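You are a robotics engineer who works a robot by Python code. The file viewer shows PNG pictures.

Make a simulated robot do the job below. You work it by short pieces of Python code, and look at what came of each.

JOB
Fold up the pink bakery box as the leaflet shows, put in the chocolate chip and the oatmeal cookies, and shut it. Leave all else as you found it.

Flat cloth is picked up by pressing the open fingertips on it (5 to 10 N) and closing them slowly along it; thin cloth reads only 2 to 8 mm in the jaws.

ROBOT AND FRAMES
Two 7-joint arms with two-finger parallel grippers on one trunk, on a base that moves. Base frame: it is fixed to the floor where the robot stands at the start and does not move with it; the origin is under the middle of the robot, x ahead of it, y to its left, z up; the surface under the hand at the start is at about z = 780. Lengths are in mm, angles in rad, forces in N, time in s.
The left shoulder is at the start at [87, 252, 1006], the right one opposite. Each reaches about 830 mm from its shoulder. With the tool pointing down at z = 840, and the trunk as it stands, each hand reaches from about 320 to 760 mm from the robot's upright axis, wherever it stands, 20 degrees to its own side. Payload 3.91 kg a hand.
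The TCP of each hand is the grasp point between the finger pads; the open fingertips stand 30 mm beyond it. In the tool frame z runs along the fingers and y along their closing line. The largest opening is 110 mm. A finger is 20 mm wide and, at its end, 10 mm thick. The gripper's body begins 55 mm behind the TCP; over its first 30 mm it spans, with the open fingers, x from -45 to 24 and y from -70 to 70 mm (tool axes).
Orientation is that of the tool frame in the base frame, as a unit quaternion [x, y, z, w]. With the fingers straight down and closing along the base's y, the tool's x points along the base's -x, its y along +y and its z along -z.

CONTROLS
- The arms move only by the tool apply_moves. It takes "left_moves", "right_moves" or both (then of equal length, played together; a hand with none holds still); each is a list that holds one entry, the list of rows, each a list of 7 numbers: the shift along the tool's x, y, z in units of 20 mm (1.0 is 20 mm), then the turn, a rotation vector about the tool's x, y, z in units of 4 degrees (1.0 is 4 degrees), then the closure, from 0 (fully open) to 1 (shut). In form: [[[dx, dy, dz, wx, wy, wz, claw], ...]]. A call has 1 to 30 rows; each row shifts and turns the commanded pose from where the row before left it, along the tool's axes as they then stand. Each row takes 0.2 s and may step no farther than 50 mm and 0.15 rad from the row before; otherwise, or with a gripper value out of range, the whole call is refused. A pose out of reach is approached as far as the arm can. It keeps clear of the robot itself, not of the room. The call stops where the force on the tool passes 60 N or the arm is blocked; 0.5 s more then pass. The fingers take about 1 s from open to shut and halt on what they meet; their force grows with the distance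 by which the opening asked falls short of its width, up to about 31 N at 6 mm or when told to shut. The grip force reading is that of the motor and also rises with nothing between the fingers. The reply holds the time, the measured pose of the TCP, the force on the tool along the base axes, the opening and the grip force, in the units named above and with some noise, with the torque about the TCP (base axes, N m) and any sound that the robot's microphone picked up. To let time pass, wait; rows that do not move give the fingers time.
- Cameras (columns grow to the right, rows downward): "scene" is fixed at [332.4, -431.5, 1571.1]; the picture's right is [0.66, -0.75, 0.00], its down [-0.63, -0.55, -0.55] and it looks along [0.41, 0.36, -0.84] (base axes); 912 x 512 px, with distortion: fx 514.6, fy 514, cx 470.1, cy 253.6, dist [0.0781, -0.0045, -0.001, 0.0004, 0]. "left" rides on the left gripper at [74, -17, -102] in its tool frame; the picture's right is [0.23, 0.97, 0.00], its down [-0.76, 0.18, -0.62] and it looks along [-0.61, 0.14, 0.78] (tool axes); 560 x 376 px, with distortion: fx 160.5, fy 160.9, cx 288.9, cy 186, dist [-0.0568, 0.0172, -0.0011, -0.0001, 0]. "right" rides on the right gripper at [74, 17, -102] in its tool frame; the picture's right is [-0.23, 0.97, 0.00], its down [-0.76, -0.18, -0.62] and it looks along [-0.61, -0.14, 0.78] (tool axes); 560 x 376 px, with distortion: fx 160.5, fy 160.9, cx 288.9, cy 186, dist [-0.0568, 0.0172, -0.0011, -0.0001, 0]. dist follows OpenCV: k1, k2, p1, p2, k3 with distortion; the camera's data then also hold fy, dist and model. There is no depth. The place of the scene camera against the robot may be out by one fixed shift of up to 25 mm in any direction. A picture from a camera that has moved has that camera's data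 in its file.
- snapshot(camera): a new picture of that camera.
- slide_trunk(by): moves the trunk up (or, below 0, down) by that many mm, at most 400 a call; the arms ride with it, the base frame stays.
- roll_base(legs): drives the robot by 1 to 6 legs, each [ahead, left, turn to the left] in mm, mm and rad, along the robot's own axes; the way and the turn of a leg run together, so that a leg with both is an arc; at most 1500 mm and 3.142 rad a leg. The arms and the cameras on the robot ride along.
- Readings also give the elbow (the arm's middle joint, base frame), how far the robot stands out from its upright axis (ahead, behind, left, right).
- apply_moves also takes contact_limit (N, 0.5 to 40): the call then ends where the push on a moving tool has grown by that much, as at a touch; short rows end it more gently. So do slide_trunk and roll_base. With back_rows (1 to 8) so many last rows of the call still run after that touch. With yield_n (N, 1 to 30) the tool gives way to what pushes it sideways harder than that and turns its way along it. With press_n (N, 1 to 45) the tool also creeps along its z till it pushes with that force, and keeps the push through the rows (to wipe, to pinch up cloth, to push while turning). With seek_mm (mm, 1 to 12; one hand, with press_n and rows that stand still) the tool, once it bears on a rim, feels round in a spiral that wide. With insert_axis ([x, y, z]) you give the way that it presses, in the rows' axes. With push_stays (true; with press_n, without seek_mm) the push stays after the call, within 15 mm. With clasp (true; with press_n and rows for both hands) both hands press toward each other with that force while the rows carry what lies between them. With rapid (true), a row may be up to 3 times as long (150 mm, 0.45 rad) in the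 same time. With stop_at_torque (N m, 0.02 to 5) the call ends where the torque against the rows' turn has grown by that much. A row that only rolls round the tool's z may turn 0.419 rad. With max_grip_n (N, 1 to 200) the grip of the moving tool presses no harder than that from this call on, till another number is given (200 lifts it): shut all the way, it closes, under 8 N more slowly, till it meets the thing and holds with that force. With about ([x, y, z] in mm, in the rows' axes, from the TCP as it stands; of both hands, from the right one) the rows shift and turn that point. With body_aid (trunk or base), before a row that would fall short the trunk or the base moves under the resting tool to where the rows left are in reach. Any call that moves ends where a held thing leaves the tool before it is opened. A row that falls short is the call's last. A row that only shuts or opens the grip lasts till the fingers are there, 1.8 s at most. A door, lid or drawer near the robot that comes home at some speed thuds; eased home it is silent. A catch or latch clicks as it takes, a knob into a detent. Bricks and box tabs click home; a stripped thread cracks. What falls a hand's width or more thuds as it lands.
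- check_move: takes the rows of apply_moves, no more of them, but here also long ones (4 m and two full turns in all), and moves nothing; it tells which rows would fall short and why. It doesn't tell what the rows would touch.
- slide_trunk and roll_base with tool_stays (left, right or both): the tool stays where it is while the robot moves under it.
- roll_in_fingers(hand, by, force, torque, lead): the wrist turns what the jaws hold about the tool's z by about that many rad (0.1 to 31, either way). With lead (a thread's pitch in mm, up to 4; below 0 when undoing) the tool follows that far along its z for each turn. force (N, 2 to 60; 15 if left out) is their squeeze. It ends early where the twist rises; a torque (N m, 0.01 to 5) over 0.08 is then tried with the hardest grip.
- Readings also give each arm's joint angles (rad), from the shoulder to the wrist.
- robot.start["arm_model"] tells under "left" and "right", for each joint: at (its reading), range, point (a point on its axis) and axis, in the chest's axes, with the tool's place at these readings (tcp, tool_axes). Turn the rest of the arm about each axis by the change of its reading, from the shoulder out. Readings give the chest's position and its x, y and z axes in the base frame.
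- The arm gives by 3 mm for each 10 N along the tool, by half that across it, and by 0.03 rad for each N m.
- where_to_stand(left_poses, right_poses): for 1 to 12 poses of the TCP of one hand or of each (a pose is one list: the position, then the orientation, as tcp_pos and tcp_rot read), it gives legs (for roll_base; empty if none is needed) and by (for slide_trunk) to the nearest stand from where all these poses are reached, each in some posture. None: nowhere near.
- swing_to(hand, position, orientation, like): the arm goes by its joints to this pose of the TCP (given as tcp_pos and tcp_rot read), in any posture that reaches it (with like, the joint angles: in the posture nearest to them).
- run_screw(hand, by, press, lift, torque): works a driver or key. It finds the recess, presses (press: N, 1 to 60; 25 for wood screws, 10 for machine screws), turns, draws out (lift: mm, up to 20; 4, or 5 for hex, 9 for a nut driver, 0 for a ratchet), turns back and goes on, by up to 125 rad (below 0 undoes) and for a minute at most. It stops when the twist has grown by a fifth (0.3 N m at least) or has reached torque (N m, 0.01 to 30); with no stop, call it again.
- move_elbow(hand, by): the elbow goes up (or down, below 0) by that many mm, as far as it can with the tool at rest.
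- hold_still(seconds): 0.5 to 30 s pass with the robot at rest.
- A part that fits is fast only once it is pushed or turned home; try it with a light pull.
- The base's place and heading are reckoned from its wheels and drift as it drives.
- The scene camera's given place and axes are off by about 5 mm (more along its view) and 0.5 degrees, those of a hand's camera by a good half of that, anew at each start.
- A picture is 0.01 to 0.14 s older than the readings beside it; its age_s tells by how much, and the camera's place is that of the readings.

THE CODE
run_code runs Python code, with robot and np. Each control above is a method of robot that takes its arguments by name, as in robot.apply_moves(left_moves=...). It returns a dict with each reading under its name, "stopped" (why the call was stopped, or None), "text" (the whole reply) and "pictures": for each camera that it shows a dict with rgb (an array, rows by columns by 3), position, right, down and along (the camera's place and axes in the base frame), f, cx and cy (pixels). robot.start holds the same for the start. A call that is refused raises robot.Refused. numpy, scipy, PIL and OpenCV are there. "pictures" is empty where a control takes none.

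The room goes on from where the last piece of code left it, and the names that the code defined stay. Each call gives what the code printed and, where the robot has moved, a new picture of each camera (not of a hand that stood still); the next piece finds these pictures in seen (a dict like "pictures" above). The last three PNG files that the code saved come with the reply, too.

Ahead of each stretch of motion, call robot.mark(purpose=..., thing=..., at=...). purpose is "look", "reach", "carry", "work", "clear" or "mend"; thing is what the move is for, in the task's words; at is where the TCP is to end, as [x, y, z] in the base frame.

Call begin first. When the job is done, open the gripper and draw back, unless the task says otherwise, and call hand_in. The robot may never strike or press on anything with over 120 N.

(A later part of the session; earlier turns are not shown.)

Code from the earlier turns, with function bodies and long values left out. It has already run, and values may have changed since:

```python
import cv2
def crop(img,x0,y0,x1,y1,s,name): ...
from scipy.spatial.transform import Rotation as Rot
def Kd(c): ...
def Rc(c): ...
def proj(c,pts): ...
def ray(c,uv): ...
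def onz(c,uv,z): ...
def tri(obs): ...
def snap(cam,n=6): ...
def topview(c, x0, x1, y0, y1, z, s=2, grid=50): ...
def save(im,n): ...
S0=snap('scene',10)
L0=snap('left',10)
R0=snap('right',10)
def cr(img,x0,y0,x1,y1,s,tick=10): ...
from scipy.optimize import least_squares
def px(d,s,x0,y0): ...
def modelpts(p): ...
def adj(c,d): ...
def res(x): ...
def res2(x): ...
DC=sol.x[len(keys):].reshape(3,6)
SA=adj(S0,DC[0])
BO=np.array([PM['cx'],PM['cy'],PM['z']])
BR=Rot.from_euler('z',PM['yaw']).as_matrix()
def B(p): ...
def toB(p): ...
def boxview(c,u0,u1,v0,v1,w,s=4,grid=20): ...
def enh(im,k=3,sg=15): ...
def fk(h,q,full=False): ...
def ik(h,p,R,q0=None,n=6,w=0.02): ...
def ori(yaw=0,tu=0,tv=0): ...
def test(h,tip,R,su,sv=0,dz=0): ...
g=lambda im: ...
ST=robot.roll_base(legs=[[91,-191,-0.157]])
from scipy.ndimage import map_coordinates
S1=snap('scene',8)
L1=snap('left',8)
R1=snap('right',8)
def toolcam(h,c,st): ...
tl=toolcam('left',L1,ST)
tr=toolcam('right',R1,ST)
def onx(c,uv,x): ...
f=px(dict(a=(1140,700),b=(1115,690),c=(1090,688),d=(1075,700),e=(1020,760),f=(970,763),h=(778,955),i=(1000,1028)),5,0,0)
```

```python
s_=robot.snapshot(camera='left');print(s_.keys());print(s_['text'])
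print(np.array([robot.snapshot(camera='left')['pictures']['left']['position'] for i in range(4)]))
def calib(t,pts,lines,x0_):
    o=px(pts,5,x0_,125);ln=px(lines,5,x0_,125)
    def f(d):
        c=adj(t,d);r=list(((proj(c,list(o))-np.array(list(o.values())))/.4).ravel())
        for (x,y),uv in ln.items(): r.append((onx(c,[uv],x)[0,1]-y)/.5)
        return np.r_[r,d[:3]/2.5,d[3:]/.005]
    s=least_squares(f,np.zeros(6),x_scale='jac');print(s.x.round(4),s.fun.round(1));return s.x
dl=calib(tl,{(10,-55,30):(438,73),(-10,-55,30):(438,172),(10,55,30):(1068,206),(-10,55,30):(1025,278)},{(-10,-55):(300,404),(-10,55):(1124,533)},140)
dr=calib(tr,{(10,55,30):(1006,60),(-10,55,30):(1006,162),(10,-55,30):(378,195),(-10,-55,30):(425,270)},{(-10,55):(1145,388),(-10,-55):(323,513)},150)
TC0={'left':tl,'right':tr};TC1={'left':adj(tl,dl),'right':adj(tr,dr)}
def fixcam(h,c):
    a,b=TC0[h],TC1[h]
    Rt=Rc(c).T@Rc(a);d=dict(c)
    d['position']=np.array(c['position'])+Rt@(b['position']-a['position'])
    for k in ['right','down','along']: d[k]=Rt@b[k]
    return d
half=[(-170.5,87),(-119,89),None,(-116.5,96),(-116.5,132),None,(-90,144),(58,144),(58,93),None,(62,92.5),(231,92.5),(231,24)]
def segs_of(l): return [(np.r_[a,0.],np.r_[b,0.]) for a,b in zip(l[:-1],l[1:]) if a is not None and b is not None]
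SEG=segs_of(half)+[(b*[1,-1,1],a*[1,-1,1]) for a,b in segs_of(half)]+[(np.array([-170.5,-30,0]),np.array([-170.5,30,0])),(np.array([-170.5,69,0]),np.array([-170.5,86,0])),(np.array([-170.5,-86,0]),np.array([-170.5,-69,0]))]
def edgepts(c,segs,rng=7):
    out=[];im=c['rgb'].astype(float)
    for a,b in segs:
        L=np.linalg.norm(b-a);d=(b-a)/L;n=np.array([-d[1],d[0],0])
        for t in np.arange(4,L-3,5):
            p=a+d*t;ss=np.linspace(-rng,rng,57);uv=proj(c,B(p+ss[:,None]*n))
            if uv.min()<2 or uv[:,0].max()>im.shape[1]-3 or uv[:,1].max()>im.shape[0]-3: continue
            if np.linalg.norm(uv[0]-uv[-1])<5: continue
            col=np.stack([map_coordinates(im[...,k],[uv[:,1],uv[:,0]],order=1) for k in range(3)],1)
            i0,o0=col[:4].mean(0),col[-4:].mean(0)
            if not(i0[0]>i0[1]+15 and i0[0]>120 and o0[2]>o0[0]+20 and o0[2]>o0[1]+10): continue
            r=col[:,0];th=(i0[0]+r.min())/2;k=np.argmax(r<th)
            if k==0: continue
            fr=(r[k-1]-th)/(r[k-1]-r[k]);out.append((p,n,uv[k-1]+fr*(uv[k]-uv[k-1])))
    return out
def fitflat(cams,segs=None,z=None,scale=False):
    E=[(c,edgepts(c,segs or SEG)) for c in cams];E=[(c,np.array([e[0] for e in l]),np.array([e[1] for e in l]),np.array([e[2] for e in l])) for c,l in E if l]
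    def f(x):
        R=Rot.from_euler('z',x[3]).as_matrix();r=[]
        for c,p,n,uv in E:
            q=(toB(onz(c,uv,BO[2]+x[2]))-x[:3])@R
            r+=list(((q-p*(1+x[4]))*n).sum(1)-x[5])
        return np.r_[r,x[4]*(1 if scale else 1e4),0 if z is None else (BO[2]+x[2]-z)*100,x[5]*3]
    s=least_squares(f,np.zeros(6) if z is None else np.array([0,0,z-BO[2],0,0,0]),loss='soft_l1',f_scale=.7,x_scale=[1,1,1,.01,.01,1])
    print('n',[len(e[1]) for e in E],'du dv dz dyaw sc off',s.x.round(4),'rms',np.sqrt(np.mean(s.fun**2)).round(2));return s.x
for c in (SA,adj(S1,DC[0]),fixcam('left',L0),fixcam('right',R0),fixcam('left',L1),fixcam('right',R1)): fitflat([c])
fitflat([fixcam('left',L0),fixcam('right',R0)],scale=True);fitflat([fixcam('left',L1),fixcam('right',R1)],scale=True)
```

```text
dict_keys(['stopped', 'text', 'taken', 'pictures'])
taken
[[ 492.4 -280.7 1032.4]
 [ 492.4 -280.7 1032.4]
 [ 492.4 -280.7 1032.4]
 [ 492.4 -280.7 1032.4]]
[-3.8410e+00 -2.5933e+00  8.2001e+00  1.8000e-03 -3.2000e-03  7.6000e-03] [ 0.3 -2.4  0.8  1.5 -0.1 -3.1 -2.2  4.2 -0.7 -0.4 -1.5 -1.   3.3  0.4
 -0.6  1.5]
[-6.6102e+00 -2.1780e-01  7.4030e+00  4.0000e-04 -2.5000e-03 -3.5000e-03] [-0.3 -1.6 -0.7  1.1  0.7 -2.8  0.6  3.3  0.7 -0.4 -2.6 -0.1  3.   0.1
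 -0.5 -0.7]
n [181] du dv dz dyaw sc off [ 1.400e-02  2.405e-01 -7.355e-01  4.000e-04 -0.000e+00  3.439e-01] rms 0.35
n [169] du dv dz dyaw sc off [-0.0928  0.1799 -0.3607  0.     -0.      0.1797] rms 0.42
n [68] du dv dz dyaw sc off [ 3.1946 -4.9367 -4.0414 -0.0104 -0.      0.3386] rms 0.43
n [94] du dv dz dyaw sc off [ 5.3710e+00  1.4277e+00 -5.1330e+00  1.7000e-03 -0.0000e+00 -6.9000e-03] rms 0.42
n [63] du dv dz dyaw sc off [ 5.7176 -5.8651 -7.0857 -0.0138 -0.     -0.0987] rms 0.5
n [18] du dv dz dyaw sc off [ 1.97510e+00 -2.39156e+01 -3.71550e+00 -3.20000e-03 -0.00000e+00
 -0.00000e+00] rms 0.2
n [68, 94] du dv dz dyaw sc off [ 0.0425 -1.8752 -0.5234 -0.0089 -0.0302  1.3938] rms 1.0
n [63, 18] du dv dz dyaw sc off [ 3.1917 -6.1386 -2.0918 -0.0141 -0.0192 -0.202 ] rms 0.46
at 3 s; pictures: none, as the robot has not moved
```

```python
from scipy.spatial.transform import Slerp, RotationSpline
from scipy.interpolate import PchipInterpolator
CMD={};GR={'left':110.,'right':110.};LOG=[]
def meas(h,st=None):
    st=st or ST;return np.array(st[h+'_tcp_pos'],float),Rot.from_quat(st[h+'_tcp_rot']).as_matrix()
for h in GR: CMD[h]=meas(h)
def cur(h): return toB(CMD[h][0]),BR.T@CMD[h][1],GR[h]
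def at(pt,R,g,off=(0,0,30)): return (np.array(pt,float)-R@np.array(off,float),R,float(g))
def path(h,wps,n,ts=None,ease=True,start=None):
    w=[start or cur(h)]+list(wps);P=np.array([x[0] for x in w])
    if ts is None:
        d=[max(np.linalg.norm(a[0]-b[0]),200*Rot.from_matrix(a[1].T@b[1]).magnitude(),1) for a,b in zip(w[:-1],w[1:])];ts=np.cumsum(d)
    ts=np.r_[0,ts]/ts[-1];s=np.arange(1,n+1)/n
    if ease: s=0.35*s+0.65*(1-np.cos(np.pi*s))/2
    s=np.clip(s,0,1)
    pp=PchipInterpolator(ts,P)(s);rr=Slerp(ts,Rot.from_matrix([x[1] for x in w]))(s).as_matrix();gg=np.interp(s,ts,[x[2] for x in w])
    return list(zip(pp,rr,gg))
def torows(h,ps):
    p,R=CMD[h];rows=[]
    for q,Q,g in ps:
        q=B(q);Q=BR@Q
        rows.append(list(R.T@(q-p)/20)+list(np.degrees(Rot.from_matrix(R.T@Q).as_rotvec())/4)+[float(np.clip(1-g/110,0,1))]);p,R=q,Q
    return [[[float(x) for x in r] for r in rows]],(p,R)
def rep(st=None,hs=('left','right')):
    st=st or ST
    print('t',st.get('clock'),'stopped:',st['stopped'],[l for l in st['text'].split('\n') if not l.startswith(('clock','left_','right_','trunk t','robot x','stands','chest'))])
    for h in hs:
        p,R=meas(h,st)
        print(' ',h,'tip',toB(p+R@[0,0,30]).round(1),'err',((p-CMD[h][0])@BR).round(1),(Rot.from_matrix(R@CMD[h][1].T).as_rotvec()@BR).round(3),'F',(np.array(st[h+'_force'])@BR).round(1),'T',(np.array(st[h+'_ft_torque'])@BR).round(2),'g',st[h+'_gripper_width'],st[h+'_grasp_force'])
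def go(left=None,right=None,check=False,quiet=False,**kw):
    global ST
    a={};new={}
    for h,ps in (('left',left),('right',right)):
        if ps is not None: a[h+'_moves'],new[h]=torows(h,ps)
    if check:
        t=robot.check_move(**a)['text'];print(t);return t
    ST=robot.apply_moves(**a,**kw);LOG.append(ST)
    for h,ps in (('left',left),('right',right)):
        if ps is not None:
            GR[h]=ps[-1][2]
            CMD[h]=meas(h) if (ST['stopped'] or 'press_n' in kw or 'yield_n' in kw) else new[h]
    if not quiet: rep()
    return ST
def still(h,n=3,g=None):
    c=cur(h);return [(c[0],c[1],c[2] if g is None else g)]*n
def mark(p,t,ps): robot.mark(purpose=p,thing=t,at=[float(x) for x in B(ps[-1][0])])
pl=path('left',[at([0,45,14],ori(0,0,-20),0)],12)
pr=path('right',[at([-10,-175,65],ori(0,0,3),55,(0,-25,30)),at([0,-153,9],ori(0,0,4),50,(0,-25,30))],12)
go(pl,pr,check=True)
```

```text
every row is in reach
at 3 s; pictures: scene
```

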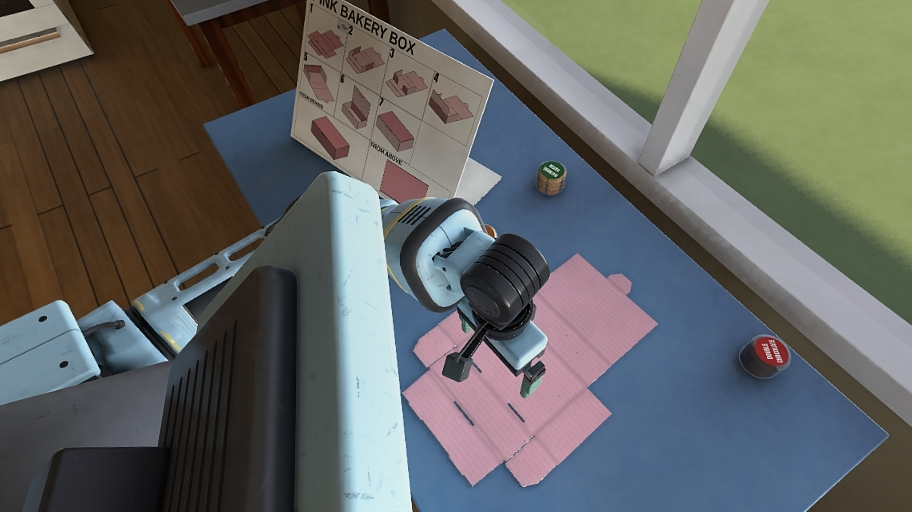

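```python
mark('reach','pink bakery box: right side wall',pr)
go(pl,pr)
print(ST['text'])
L2=snap('left');R2=snap('right');ST2=ST
for h,c in (('left',L2),('right',R2)):
    print(toolcam(h,c,ST)['position']);fitflat([c]);fitflat([fixcam(h,c)])
```

```text
t 5.4 stopped: None ["left joints allow a turn about the tool's z of: [4.014, -1.92]", "right joints allow a turn about the tool's z of: [1.92, -4.014]"]
  left tip [ 0.5 46.1 15.5] err [0.5 1.1 1.5] [-0.002  0.    -0.003] F [-0.6 -0.8  0.2] T [ 0.02 -0.04 -0.01] g 0.1 24.6
  right tip [  -0.3 -126.4   10.8] err [-0.4  1.7  0. ] [-0.001 -0.003 -0.001] F [-0.8  0.4 -0.2] T [ 0.   -0.01  0.01] g 51.1 0.0
clock: 5.4
left_tcp_pos: [625.8, -226.0, 829.4]
left_tcp_rot: [0.078, 0.982, -0.174, -0.014]
left_force: [-0.7, -0.7, 0.2]
left_ft_torque: [0.01, -0.04, -0.01]
left_gripper_width: 0.1
left_grasp_force: 24.6
left_joint angles: [1.934, 0.485, -1.218, 1.658, 1.513, -1.499, 1.124]
left_elbow: [520.4, 113.5, 939.4]
right_tcp_pos: [596.3, -408.5, 826.4]
right_tcp_rot: [0.078, 0.996, 0.034, 0.004]
right_force: [-0.7, 0.5, -0.2]
right_ft_torque: [0.0, -0.01, 0.01]
right_gripper_width: 51.1
right_grasp_force: 0.0
right_joint angles: [2.073, 0.539, -1.382, 1.672, 1.513, -1.648, 1.114]
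right_elbow: [392.2, -653.0, 976.8]
left joints allow a turn about the tool's z of: [4.014, -1.92]
right joints allow a turn about the tool's z of: [1.92, -4.014]
trunk travel left (down, up): [-265.0, 249.0]
robot x, y, heading: [76.8, -196.9, -0.164]
stands out: [597.0, 320.0, 456.0, 468.0]
chest position: [144.7, -209.4, 1017.4]
chest axes: [[0.8042, -0.1311, -0.5797], [0.161, 0.987, 0.0001], [0.5722, -0.0934, 0.8148]]
[ 74.30876349 -16.97141715 -98.75544881]
n [82] du dv dz dyaw sc off [ 0.5911 -1.9851 -0.899  -0.0106 -0.      0.1457] rms 0.59
n [43] du dv dz dyaw sc off [  7.8117 -12.7964  -9.9388  -0.0148  -0.       0.    ] rms 0.39
[  74.53469566   15.49087175 -103.88278026]
n [66] du dv dz dyaw sc off [-0.8108 -3.4729  1.8604 -0.0076 -0.     -0.005 ] rms 0.35
n [42] du dv dz dyaw sc off [-1.257091e+02  2.453850e+01  1.378147e+02 -5.700000e-03  0.000000e+00
 -0.000000e+00] rms 0.0
at 5 s; pictures: scene, right, left
```

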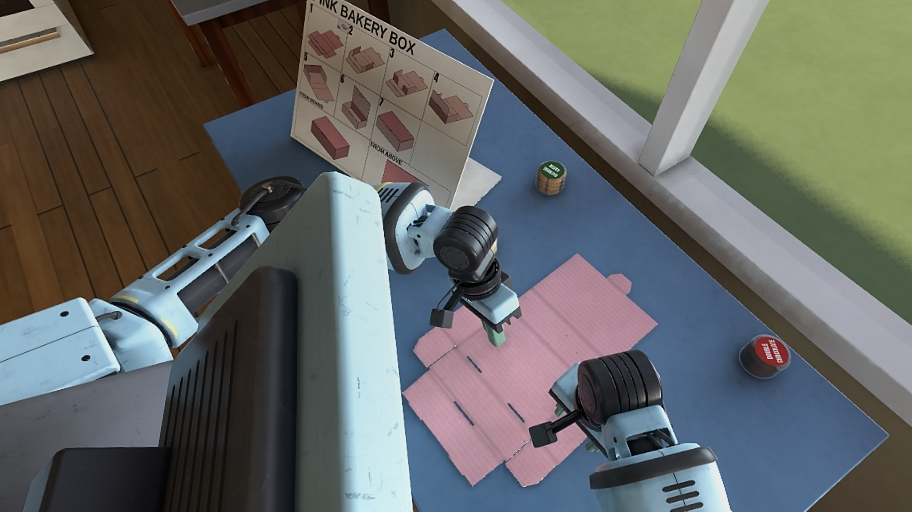

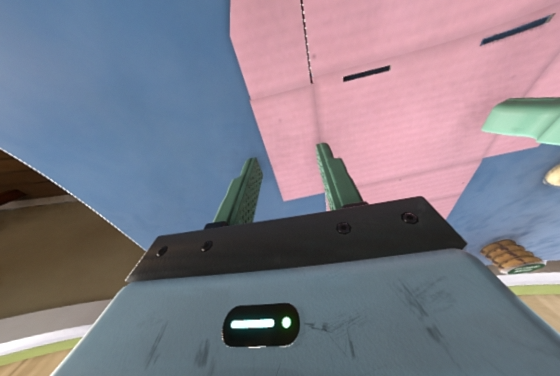

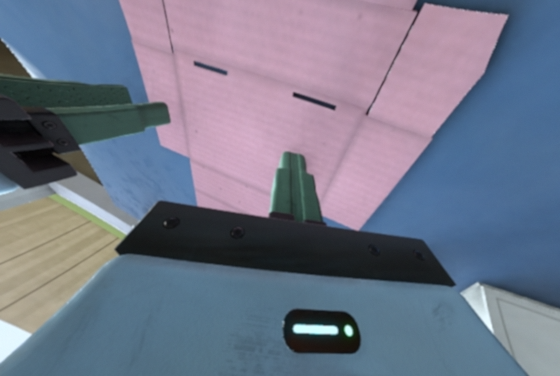

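```python
def reframe(du,dv,dz,dyaw,scene=True):
    global BO,BR,SA
    Rz=Rot.from_euler('z',dyaw).as_matrix();nb=B([du,dv,dz])
    if scene:
        SA=dict(SA);SA['position']=nb+Rz@(SA['position']-BO)
        for k in ['right','down','along']: SA[k]=Rz@SA[k]
    BO=nb;BR=Rz@BR
def scene(n=4):
    c=dict(SA);c['rgb']=snap('scene',n)['rgb'];return c
reframe(0,-2.6,0,-0.009)
def shift(h,d,n,g=None,ease=False):
    c=cur(h);return path(h,[(c[0]+np.array(d,float),c[1],c[2] if g is None else g)],n,ease=ease)
def axis(h,d): return [float(x) for x in cur(h)[1].T@np.array(d,float)]
pl=shift('left',[0,0,-5],2);pl+=[pl[-1]]*5
mark('work','pink bakery box: hold the base down',pl)
go(left=pl,press_n=15,push_stays=True,insert_axis=axis('left',[0,0,-1]))
pr=shift('right',[0,0,-18],18)
mark('reach','pink bakery box: right side wall',pr)
go(right=pr,contact_limit=3)
```

```text
t 6.9 stopped: None ["left joints allow a turn about the tool's z of: [4.014, -1.92]"]
  left tip [ 0.  49.1 -3.1] err [0. 0. 0.] [0. 0. 0.] F [-0.9  0.9 14.4] T [ 0.01  0.05 -0.02] g 0.1 23.7
  right tip [   0.3 -123.6   10.8] err [-0.9  1.9  0. ] [-0.001 -0.003  0.001] F [ 0.2 -0.2  0. ] T [-0.03  0.01 -0.02] g 51.1 0.1
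t 10.8 stopped: stopped in row 17 (right hand): the force on the tool changed by as much as was asked; the commanded pose now lies on the row's line, as far along as the tool got ["right joints allow a turn about the tool's z of: [1.92, -4.014]", "stopped in row 17 (right hand): the force on the tool changed by as much as was asked; the commanded pose now lies on the row's line, as far along as the tool got"]
  left tip [ 0.  49.1 -3.1] err [0. 0. 0.] [0. 0. 0.] F [-0.9  1.3 14.7] T [-0.01  0.01  0.  ] g 0.1 24.2
  right tip [  -0.  -125.5   -3.2] err [0. 0. 0.] [0. 0. 0.] F [-0.8  0.4  1. ] T [-0.01  0.03  0.02] g 50.9 0.0
at 11 s; pictures: scene, right, left
```

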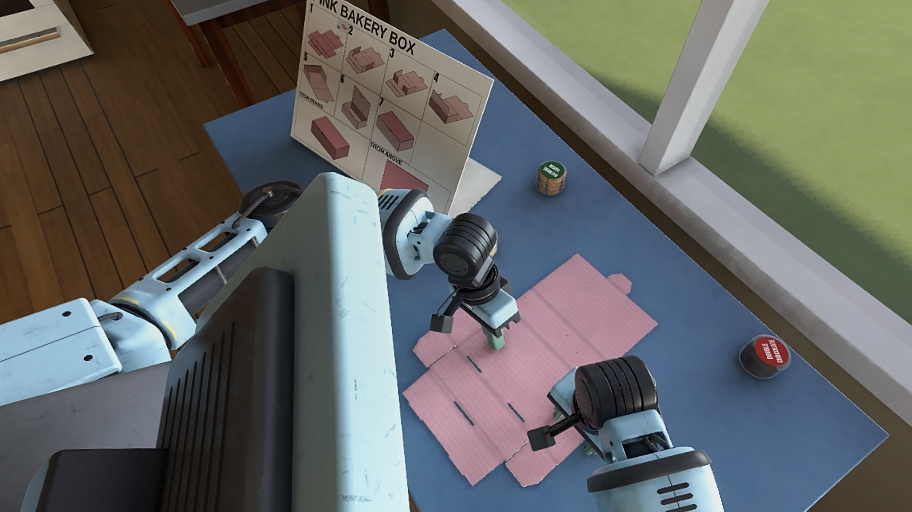

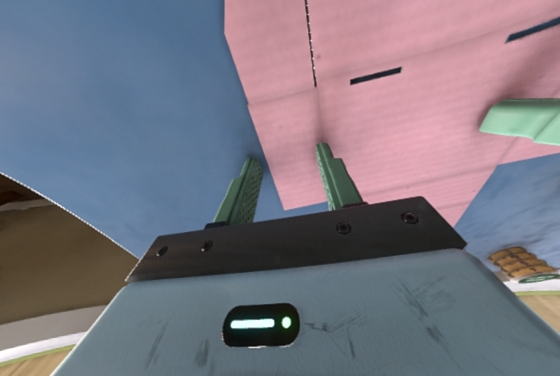

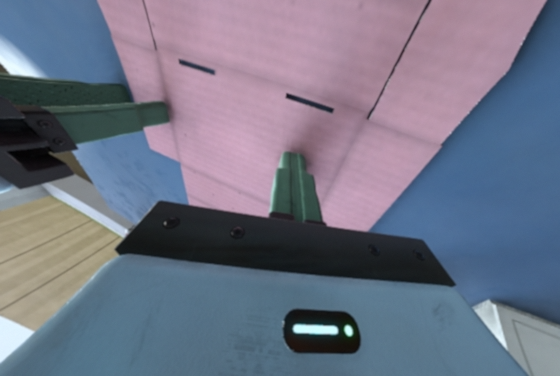

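```python
L3=snap('left');R3=snap('right');ST3=ST
for h,c in (('left',L3),('right',R3)):
    print(toolcam(h,c,ST)['position']);fitflat([c])
save(np.vstack([cr(R3['rgb'],220,50,420,220,6),cr(L3['rgb'],120,40,320,170,6)]),'f.png')
print(Rot.from_matrix(cur('right')[1]@ori(0,0,0).T).as_rotvec(degrees=True))
```

```text
[  73.58852767  -17.36156614 -101.70783951]
n [64] du dv dz dyaw sc off [ 1.7391e+00  1.5793e+00 -5.7080e-01 -1.6000e-03 -0.0000e+00  5.4900e-02] rms 0.61
[  74.92639641   16.92136306 -102.78853337]
n [66] du dv dz dyaw sc off [-1.1999e+00 -1.3450e+00  1.2780e+00 -6.0000e-04 -0.0000e+00 -5.0000e-03] rms 0.35
[ 3.92311614 -0.13681019  0.58353141]
at 11 s; pictures: f.png
```

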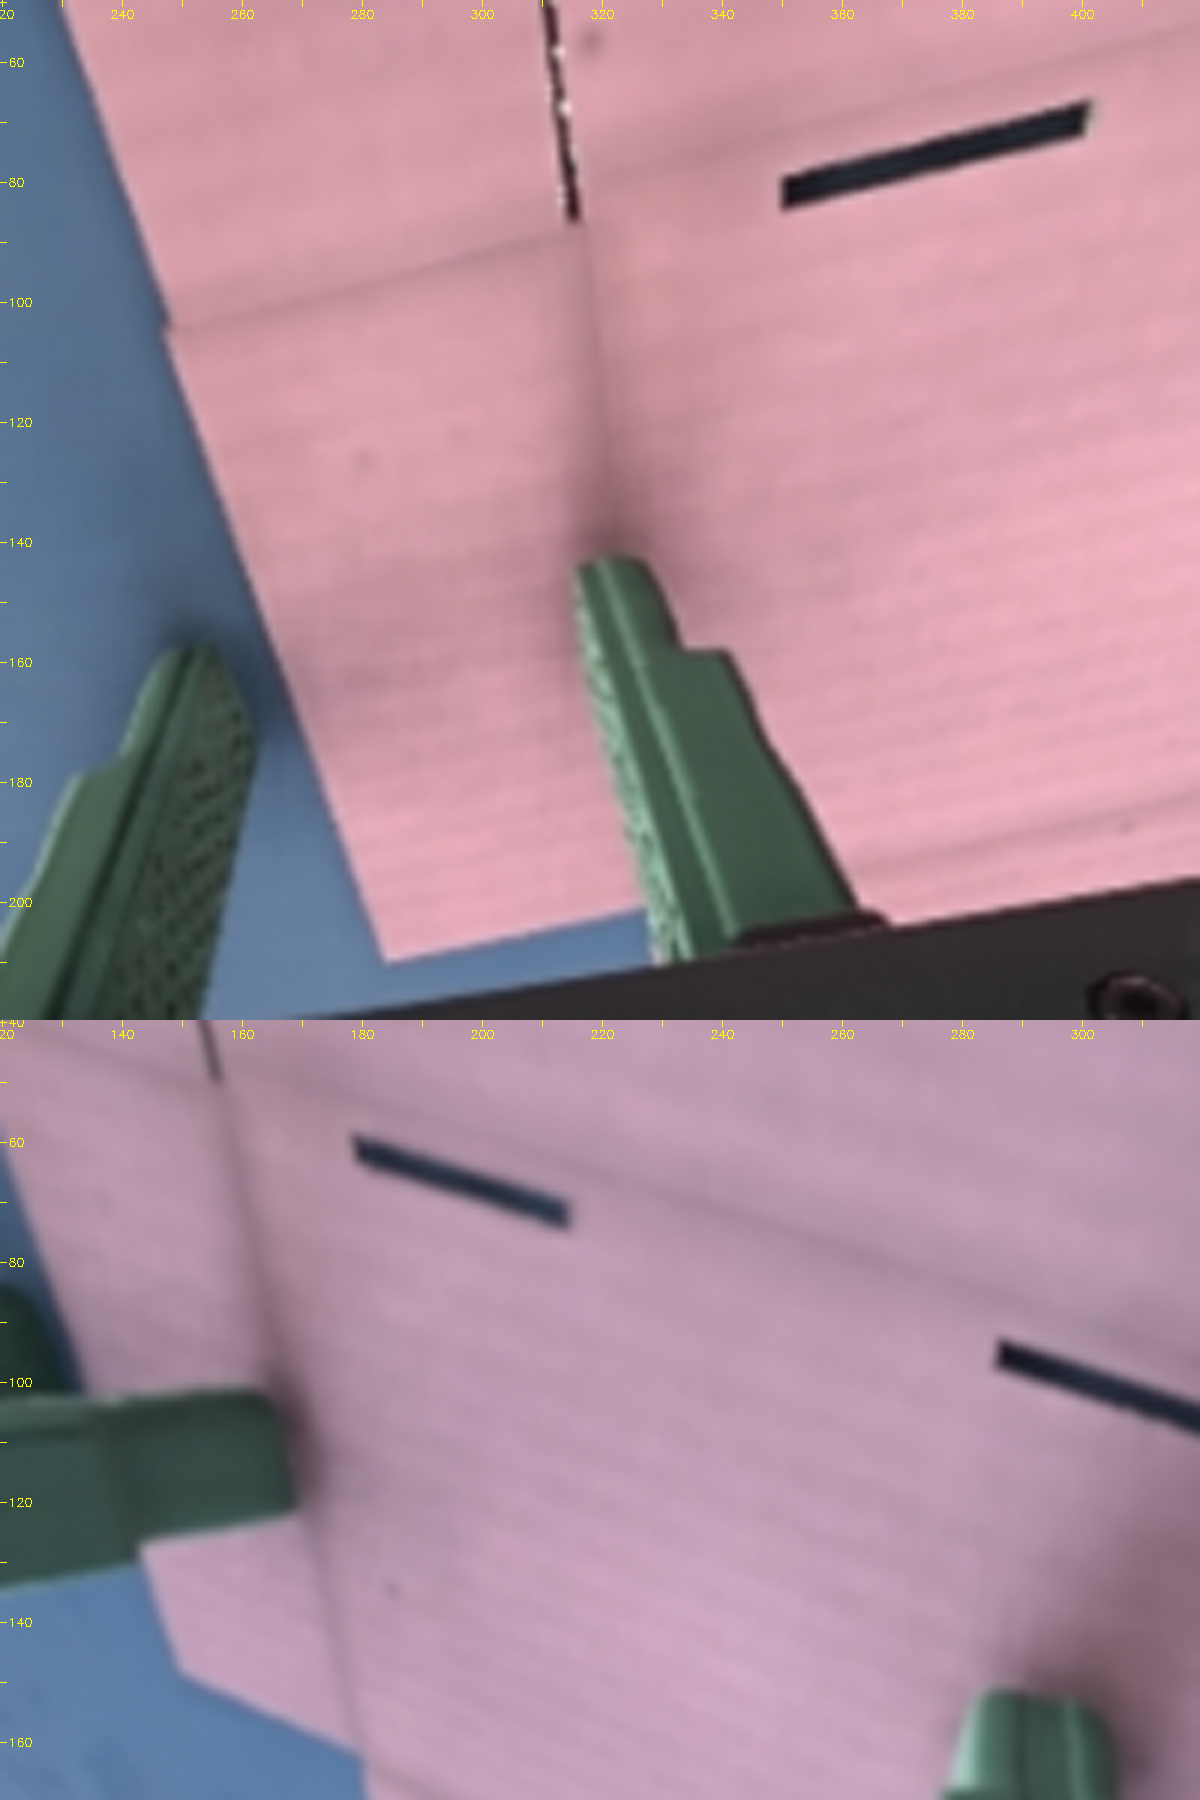

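```python
views=[('left',L1,1),('right',R1,1),('left',L2,1),('right',R2,1),('left',L3,1),('right',R3,1)]
def pack(l): return np.array([e[0] for e in l]),np.array([e[1] for e in l]),np.array([e[2] for e in l])
V=[(h,c,k,pack(edgepts(c,SEG))) for h,c,k in views+[('left',L0,0),('right',R0,0)]]
fl=px({(10,-55):(438,73),(-10,-55):(438,172),(10,55):(1068,206),(-10,55):(1025,278)},5,140,125)
fr=px({(10,55):(1006,60),(-10,55):(1006,162),(10,-55):(378,195),(-10,-55):(425,270)},5,150,125)
fr.update(px({(10,25.45):(573,568),(10,-25.45):(215,645),(-10,-25.45):(259,738)},6,220,50))
ll=px({(-10,-55):(300,404),(-10,55):(1124,533)},5,140,125);lr=px({(-10,55):(1145,388),(-10,-55):(323,513)},5,150,125)
pp=[('right',R3,px({(-53.5,-68.6):(783,194),(-53.5,-31.8):(1088,116),(58,-144):(386,964)},6,220,50)),('left',L3,px({(-53.5,-68.6):(354,127),(-53.5,-31.8):(570,197),(-53.5,31.8):(996,438)},6,120,40))]
def jf(x):
    TC1['left']=adj(tl,x[:6]);TC1['right']=adj(tr,x[6:12]);z,sc,off,hw,tz=x[18:23];r=[]
    def back(h,c,k,uv):
        b=x[12+3*k:15+3*k];return (toB(onz(fixcam(h,c),uv,BO[2]+z))-[b[0],b[1],z])@Rot.from_euler('z',b[2]).as_matrix()
    for h,c,k,(p,n,uv) in V:
        d=np.linalg.norm(B(p)-c['position'],axis=1)
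        r+=list((((back(h,c,k,uv)-p*(1+sc))*n).sum(1)-off)/(d/150))
    for h,c,o in pp: r+=list(((back(h,c,1,list(o.values()))[:,:2]-np.array(list(o))*(1+sc))/.6).ravel())
    for h,o,ln,d in (('left',fl,ll,x[:6]),('right',fr,lr,x[6:12])):
        c=TC1[h];r+=list(((proj(c,[(a/10*hw,b,tz) for a,b in o])-np.array(list(o.values())))/.4).ravel())
        r+=[(onx(c,[uv],a/10*hw)[0,1]-b)/.5 for (a,b),uv in ln.items()]
        r+=list(Rc(TC0[h])@d[:3]/[2.5,2.5,7])+list(d[3:]/.005)
    return np.r_[r,(z+4)/1,off/.3,(hw-10)/1,(tz-30)/1]
xi=np.zeros(23);xi[21:]=10,30
s=least_squares(jf,xi,x_scale='jac',loss='soft_l1');sd=np.sqrt(np.diag(np.linalg.pinv(s.jac.T@s.jac)));jf(s.x)
np.set_printoptions(suppress=True,linewidth=170)
print(s.x.round(4));print(sd.round(4));print(np.sqrt(np.mean(s.fun**2)),s.fun[-54:].round(1));JX=s.x
```

```text
[-5.3737 -3.8968  5.3096 -0.0034  0.0039 -0.0023 -7.1461 -0.4355  6.1773 -0.0005  0.0005 -0.0026  3.4348  2.1292  0.0077  4.4422 -2.3483  0.0029 -3.2467 -0.0154  0.5069
  9.2818 27.9848]
[0.557  0.3827 0.8531 0.0013 0.0019 0.0019 0.4071 0.3283 0.8349 0.0018 0.0026 0.0018 0.7387 0.4233 0.0029 0.5286 0.2917 0.0021 0.6167 0.0037 0.3549 0.2004 0.9939]
0.9746995523849509 [ 0.6 -0.9  0.  -2.5  1.3 -1.2  0.1 -0.1  0.4  0.2 19.9  5.1  0.8 -3.5  0.6 -3.  -1.7 -2.4 -2.3  1.8  1.  -2.7 -2.   0.   1.  -0.7  0.8 -0.5  1.   0.9  0.7  0.1  1.
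  0.1 -0.6  3.2 -0.5  0.5  2.8 -0.6  1.4  3.9 -0.8  1.   0.5  0.7  1.3 -0.1  0.1 -0.5  0.8  1.7 -0.7 -2. ]
at 11 s; pictures: none, as the robot has not moved
```

```python
pp[1]=('left',L3,px({(-53.5,-68.6):(354,127),(-53.5,-31.8):(570,197),(-53.5,31.8):(996,333)},6,120,40))
s=least_squares(jf,xi,x_scale='jac',loss='soft_l1');jf(s.x);JX=s.x;print(JX.round(4))
SC=1+JX[19]
SA=dict(SA);SA['position']=BO+(SA['position']-BO)*SC
reframe(JX[15],JX[16],-4.0,JX[17]);print(BO)
SEG=[(a*SC,b*SC) for a,b in SEG]
def hand(h,n=4): return fixcam(h,snap(h,n))
for c in (scene(),hand('left'),hand('right')): fitflat([c])
def pad(h,side,st=None):
    p,R=meas(h,st);return toB(p+R@[0,side*(st or ST)[h+'_gripper_width']/2,30])
print(pad('right',-1))
c=cur('right')
pr=[(c[0]+[0,0.8*(i+1),0.4],c[1],50) for i in range(15)]
go(right=pr,contact_limit=3);print(pad('right',-1))
```

```text
[-5.4702 -3.839   5.3248 -0.0031  0.0044 -0.0022 -7.1305 -0.4575  6.2024 -0.0006  0.0005 -0.0028  3.3792  2.1189  0.0078  4.3689 -2.3781  0.0031 -3.2432 -0.0157  0.5271
  9.2807 28.0318]
[ 620.08032789 -287.25825268  781.71454038]
n [137] du dv dz dyaw sc off [-0.1083  0.115  -0.0984  0.0003 -0.      0.1426] rms 0.65
n [64] du dv dz dyaw sc off [ 0.2147  0.6346  0.9838 -0.0004 -0.      0.0589] rms 0.46
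n [65] du dv dz dyaw sc off [ 0.0147 -0.5175  1.1551 -0.001  -0.     -0.0055] rms 0.37
[  -4.58236417 -148.48185414   -0.98505024]
t 12.2 stopped: stopped in row 5 (right hand): the force on the tool changed by as much as was asked; the commanded pose now lies on the row's line, as far along as the tool got ["right joints allow a turn about the tool's z of: [1.92, -4.014]", "stopped in row 5 (right hand): the force on the tool changed by as much as was asked; the commanded pose now lies on the row's line, as far along as the tool got"]
  left tip [-4.1 51.3  0.9] err [ 0.  -0.1  0. ] [0. 0. 0.] F [-1.5  1.1 14.4] T [-0.    0.02  0.  ] g 0.1 24.2
  right tip [  -6.2 -120.4    1.1] err [0. 0. 0.] [0. 0. 0.] F [0.  1.7 0.2] T [-0.05  0.   -0.01] g 51.2 0.0
[  -6.05343777 -145.98752569   -0.64125167]
at 12 s; pictures: scene
```

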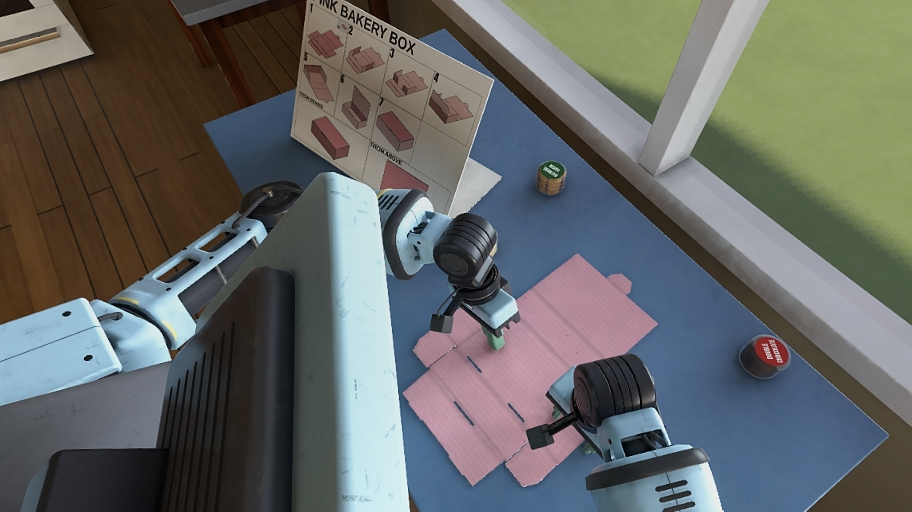

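```python
def overlay(c,polys,x0,y0,x1,y1,s,col=(0,255,0)):
    im=cr(c['rgb'],x0,y0,x1,y1,s)
    for pl_ in polys:
        pl_=np.array(pl_,float)
        pts=np.vstack([np.linspace(a,b,12) for a,b in zip(pl_[:-1],pl_[1:])])
        uv=proj(c,B(pts));uv=uv[(abs(uv)<3000).all(1)];uv=(uv-[x0,y0]+.5)*s-.5
        for q in uv: cv2.circle(im,(int(round(q[0])),int(round(q[1]))),1,col,-1)
    return im
c=hand('right');fitflat([c],z=BO[2])
save(overlay(c,[[(-54,-141.8,0),(57,-141.8,0),(57,-90,0),(-54,-90,0),(-54,-141.8,0)]],220,70,380,220,7),'f.png')
print(toB(c['position']),toB(meas('right')[0]+meas('right')[1]@TC1['right']['position']))
```

```text
n [61] du dv dz dyaw sc off [-0.0779  1.0342  0.0002 -0.0015  0.      1.11  ] rms 0.54
[ -73.1286501  -113.03022876  128.36984963] [ -74.09132388 -112.60418559  128.54590886]
at 12 s; pictures: f.png
```

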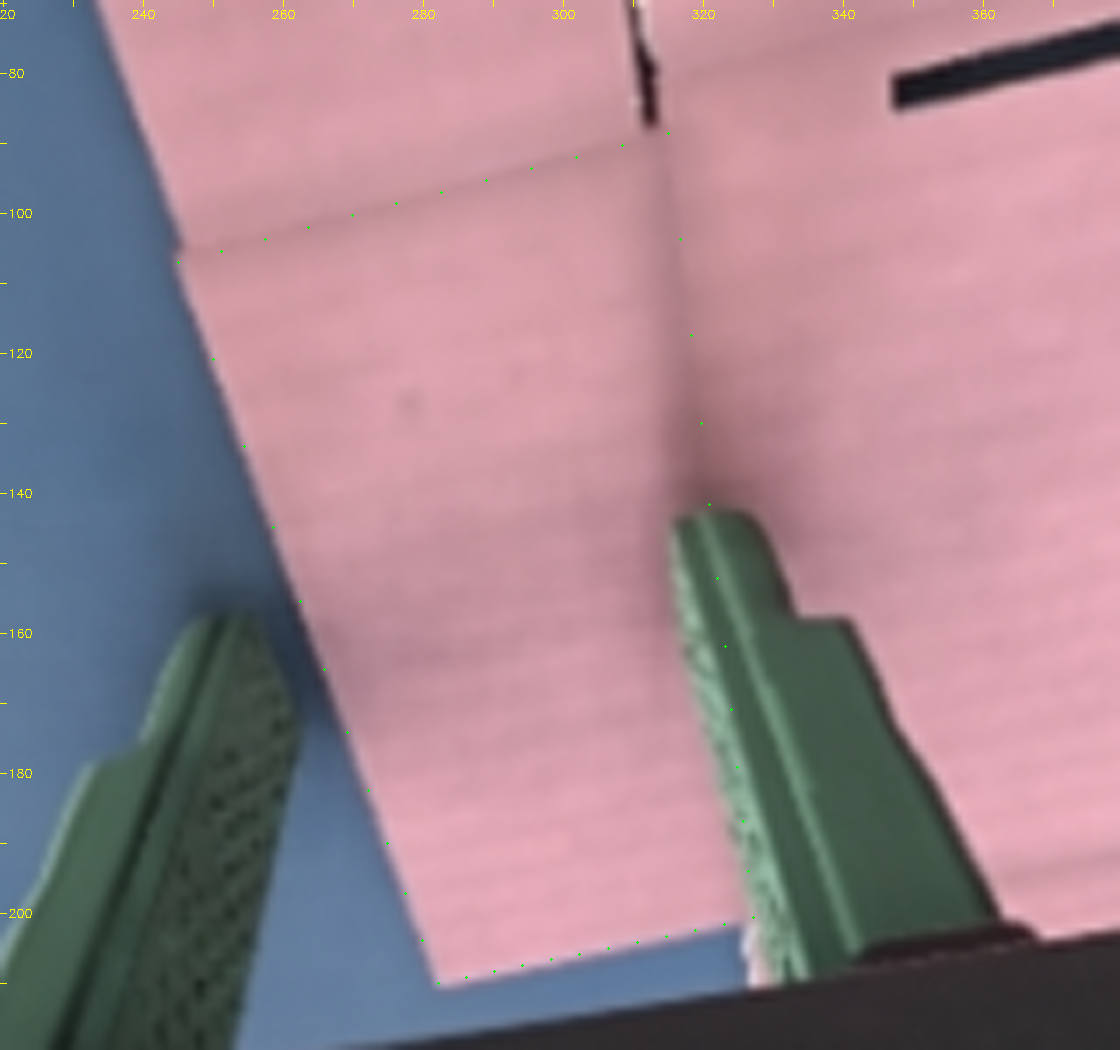

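```python
pr=shift('right',[0,6,0],5);pr+=[pr[-1]]*3
go(right=pr,contact_limit=14);print(pad('right',-1))
c=hand('right')
save(overlay(c,[[(-54,-141.8,0),(57,-141.8,0),(57,-90,0),(-54,-90,0),(-54,-141.8,0)]],220,70,380,220,5),'f.png')
```

```text
t 14.0 stopped: None ["right joints allow a turn about the tool's z of: [1.92, -4.014]"]
  left tip [-4.1 51.3  0.9] err [ 0.  -0.1  0. ] [0. 0. 0.] F [-1.4  0.9 13.4] T [-0.    0.02 -0.01] g 0.1 23.5
  right tip [  -5.3 -116.3    0.8] err [ 0.8 -1.8 -0.2] [-0.002 -0.002 -0.   ] F [ 0.3 -1.9  1.4] T [-0.05 -0.02  0.02] g 51.3 1.0
[  -5.14873258 -141.90603358   -0.80106571]
at 14 s; pictures: scene, right, f.png
```

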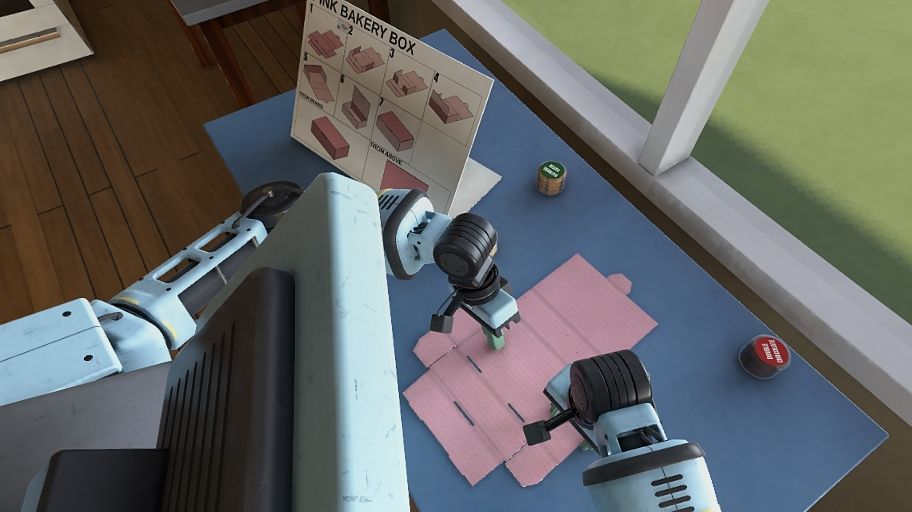

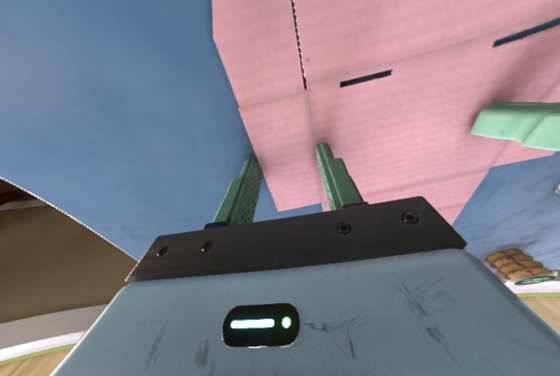

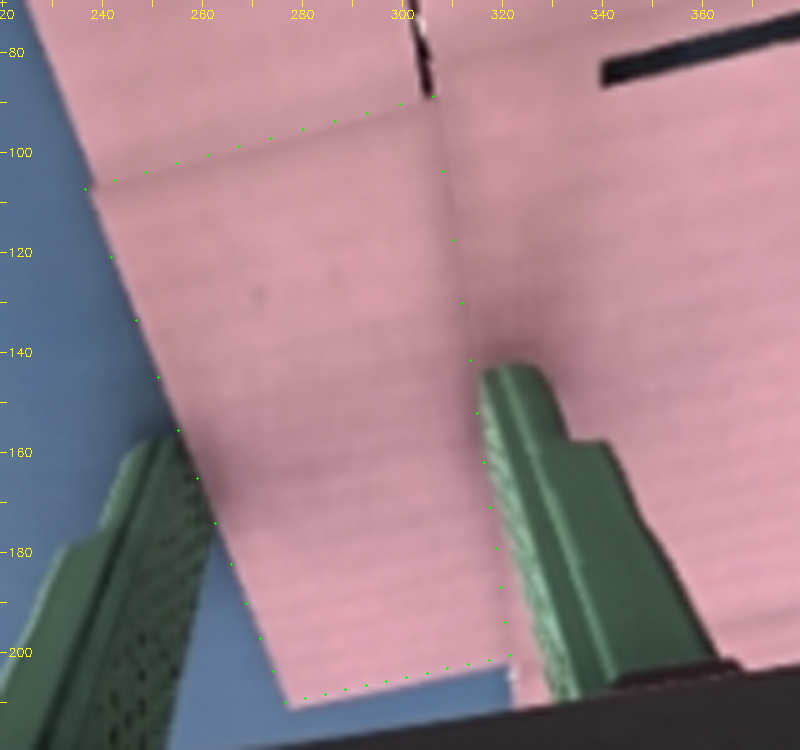

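```python
WV=90.3
def sidepose(s,al,r,tilt,u=-6,g=50,g_act=None):
    # s=-1: right wall with right hand, s=+1: left wall with left hand
    a=np.radians(al);ga=g+1.2 if g_act is None else g_act
    return at([u,s*(WV+r*np.cos(a)),-0.7+r*np.sin(a)],ori(0,0,-s*tilt),g,(0,s*ga/2,30))
print(cur('right')[0],sidepose(-1,0,49.8,4)[0])
pr=[sidepose(-1,a,r,t) for a,r,t in [(0,49,4),(0.5,48.2,4),(2.5,48,4.5),(6,48,5.5),(10.5,48,7),(15.5,48,9),(21,48,11),(26,48,13),(30,48,15)]];pr+=[pr[-1]]*2
mark('work','pink bakery box: fold up the right side wall',pr)
go(right=pr);print(pad('right',-1))
```

```text
[  -6.18656591 -116.42710528   30.98545962] [  -6.         -116.65505453   31.01268724]
t 16.9 stopped: None ["right joints allow a turn about the tool's z of: [1.92, -4.014]"]
  left tip [-4.  51.4  0.9] err [ 0.1 -0.1  0. ] [0. 0. 0.] F [-0.9  0.9 14.7] T [0.01 0.03 0.01] g 0.1 24.2
  right tip [  -5.1 -108.6   30. ] err [ 0.9 -1.5  0.1] [ 0.002 -0.001 -0.002] F [-1.1 -0.4 -0.3] T [ 0.    0.   -0.02] g 50.7 0.0
[  -5.16413115 -133.03563539   23.41513391]
at 17 s; pictures: scene, right
```

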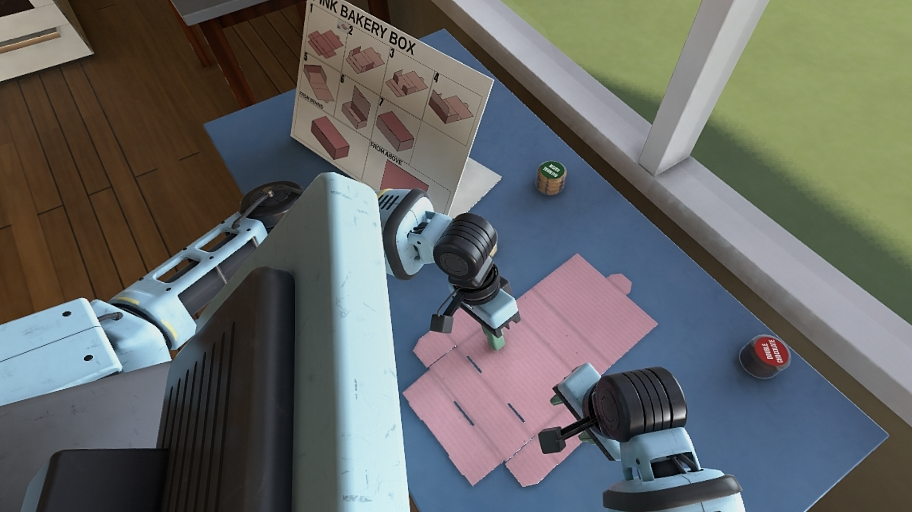

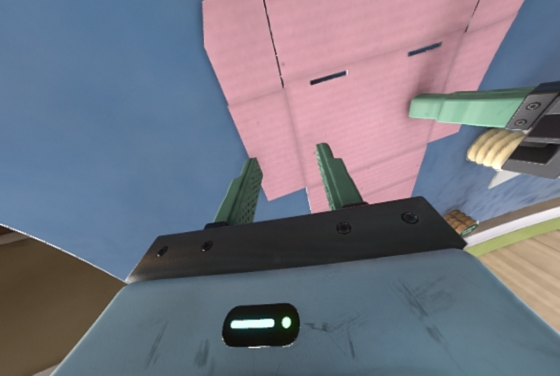

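```python
R4=hand('right');L4=hand('left');S4=scene()
for c in (R4,L4,S4): fitflat([c],z=BO[2])
W0=[[(-54,-141.8,0),(57,-141.8,0),(57,-90,0),(-54,-90,0),(-54,-141.8,0)]]
save(np.hstack([overlay(R4,W0,195,30,345,220,5),overlay(L4,W0,90,0,240,190,5)]),'f.png')
d=np.clip(128+3*(L4['rgb'].astype(int)-L3['rgb']),0,255).astype(np.uint8);save(cr(d,80,0,560,240,3),'d.png')
save(np.hstack([cr(R3['rgb'],380,55,415,85,20),cr(R3['rgb'],495,15,560,45,20)]),'s.png')
```

```text
n [77] du dv dz dyaw sc off [-1.2349  2.2     0.0002 -0.0022  0.      1.0052] rms 0.58
n [67] du dv dz dyaw sc off [-1.0972 -0.3227  0.0003  0.0091  0.      1.5976] rms 0.74
n [146] du dv dz dyaw sc off [-0.1373  0.0464 -0.      0.0002 -0.      0.1544] rms 0.68
at 17 s; pictures: f.png, d.png, s.png
```

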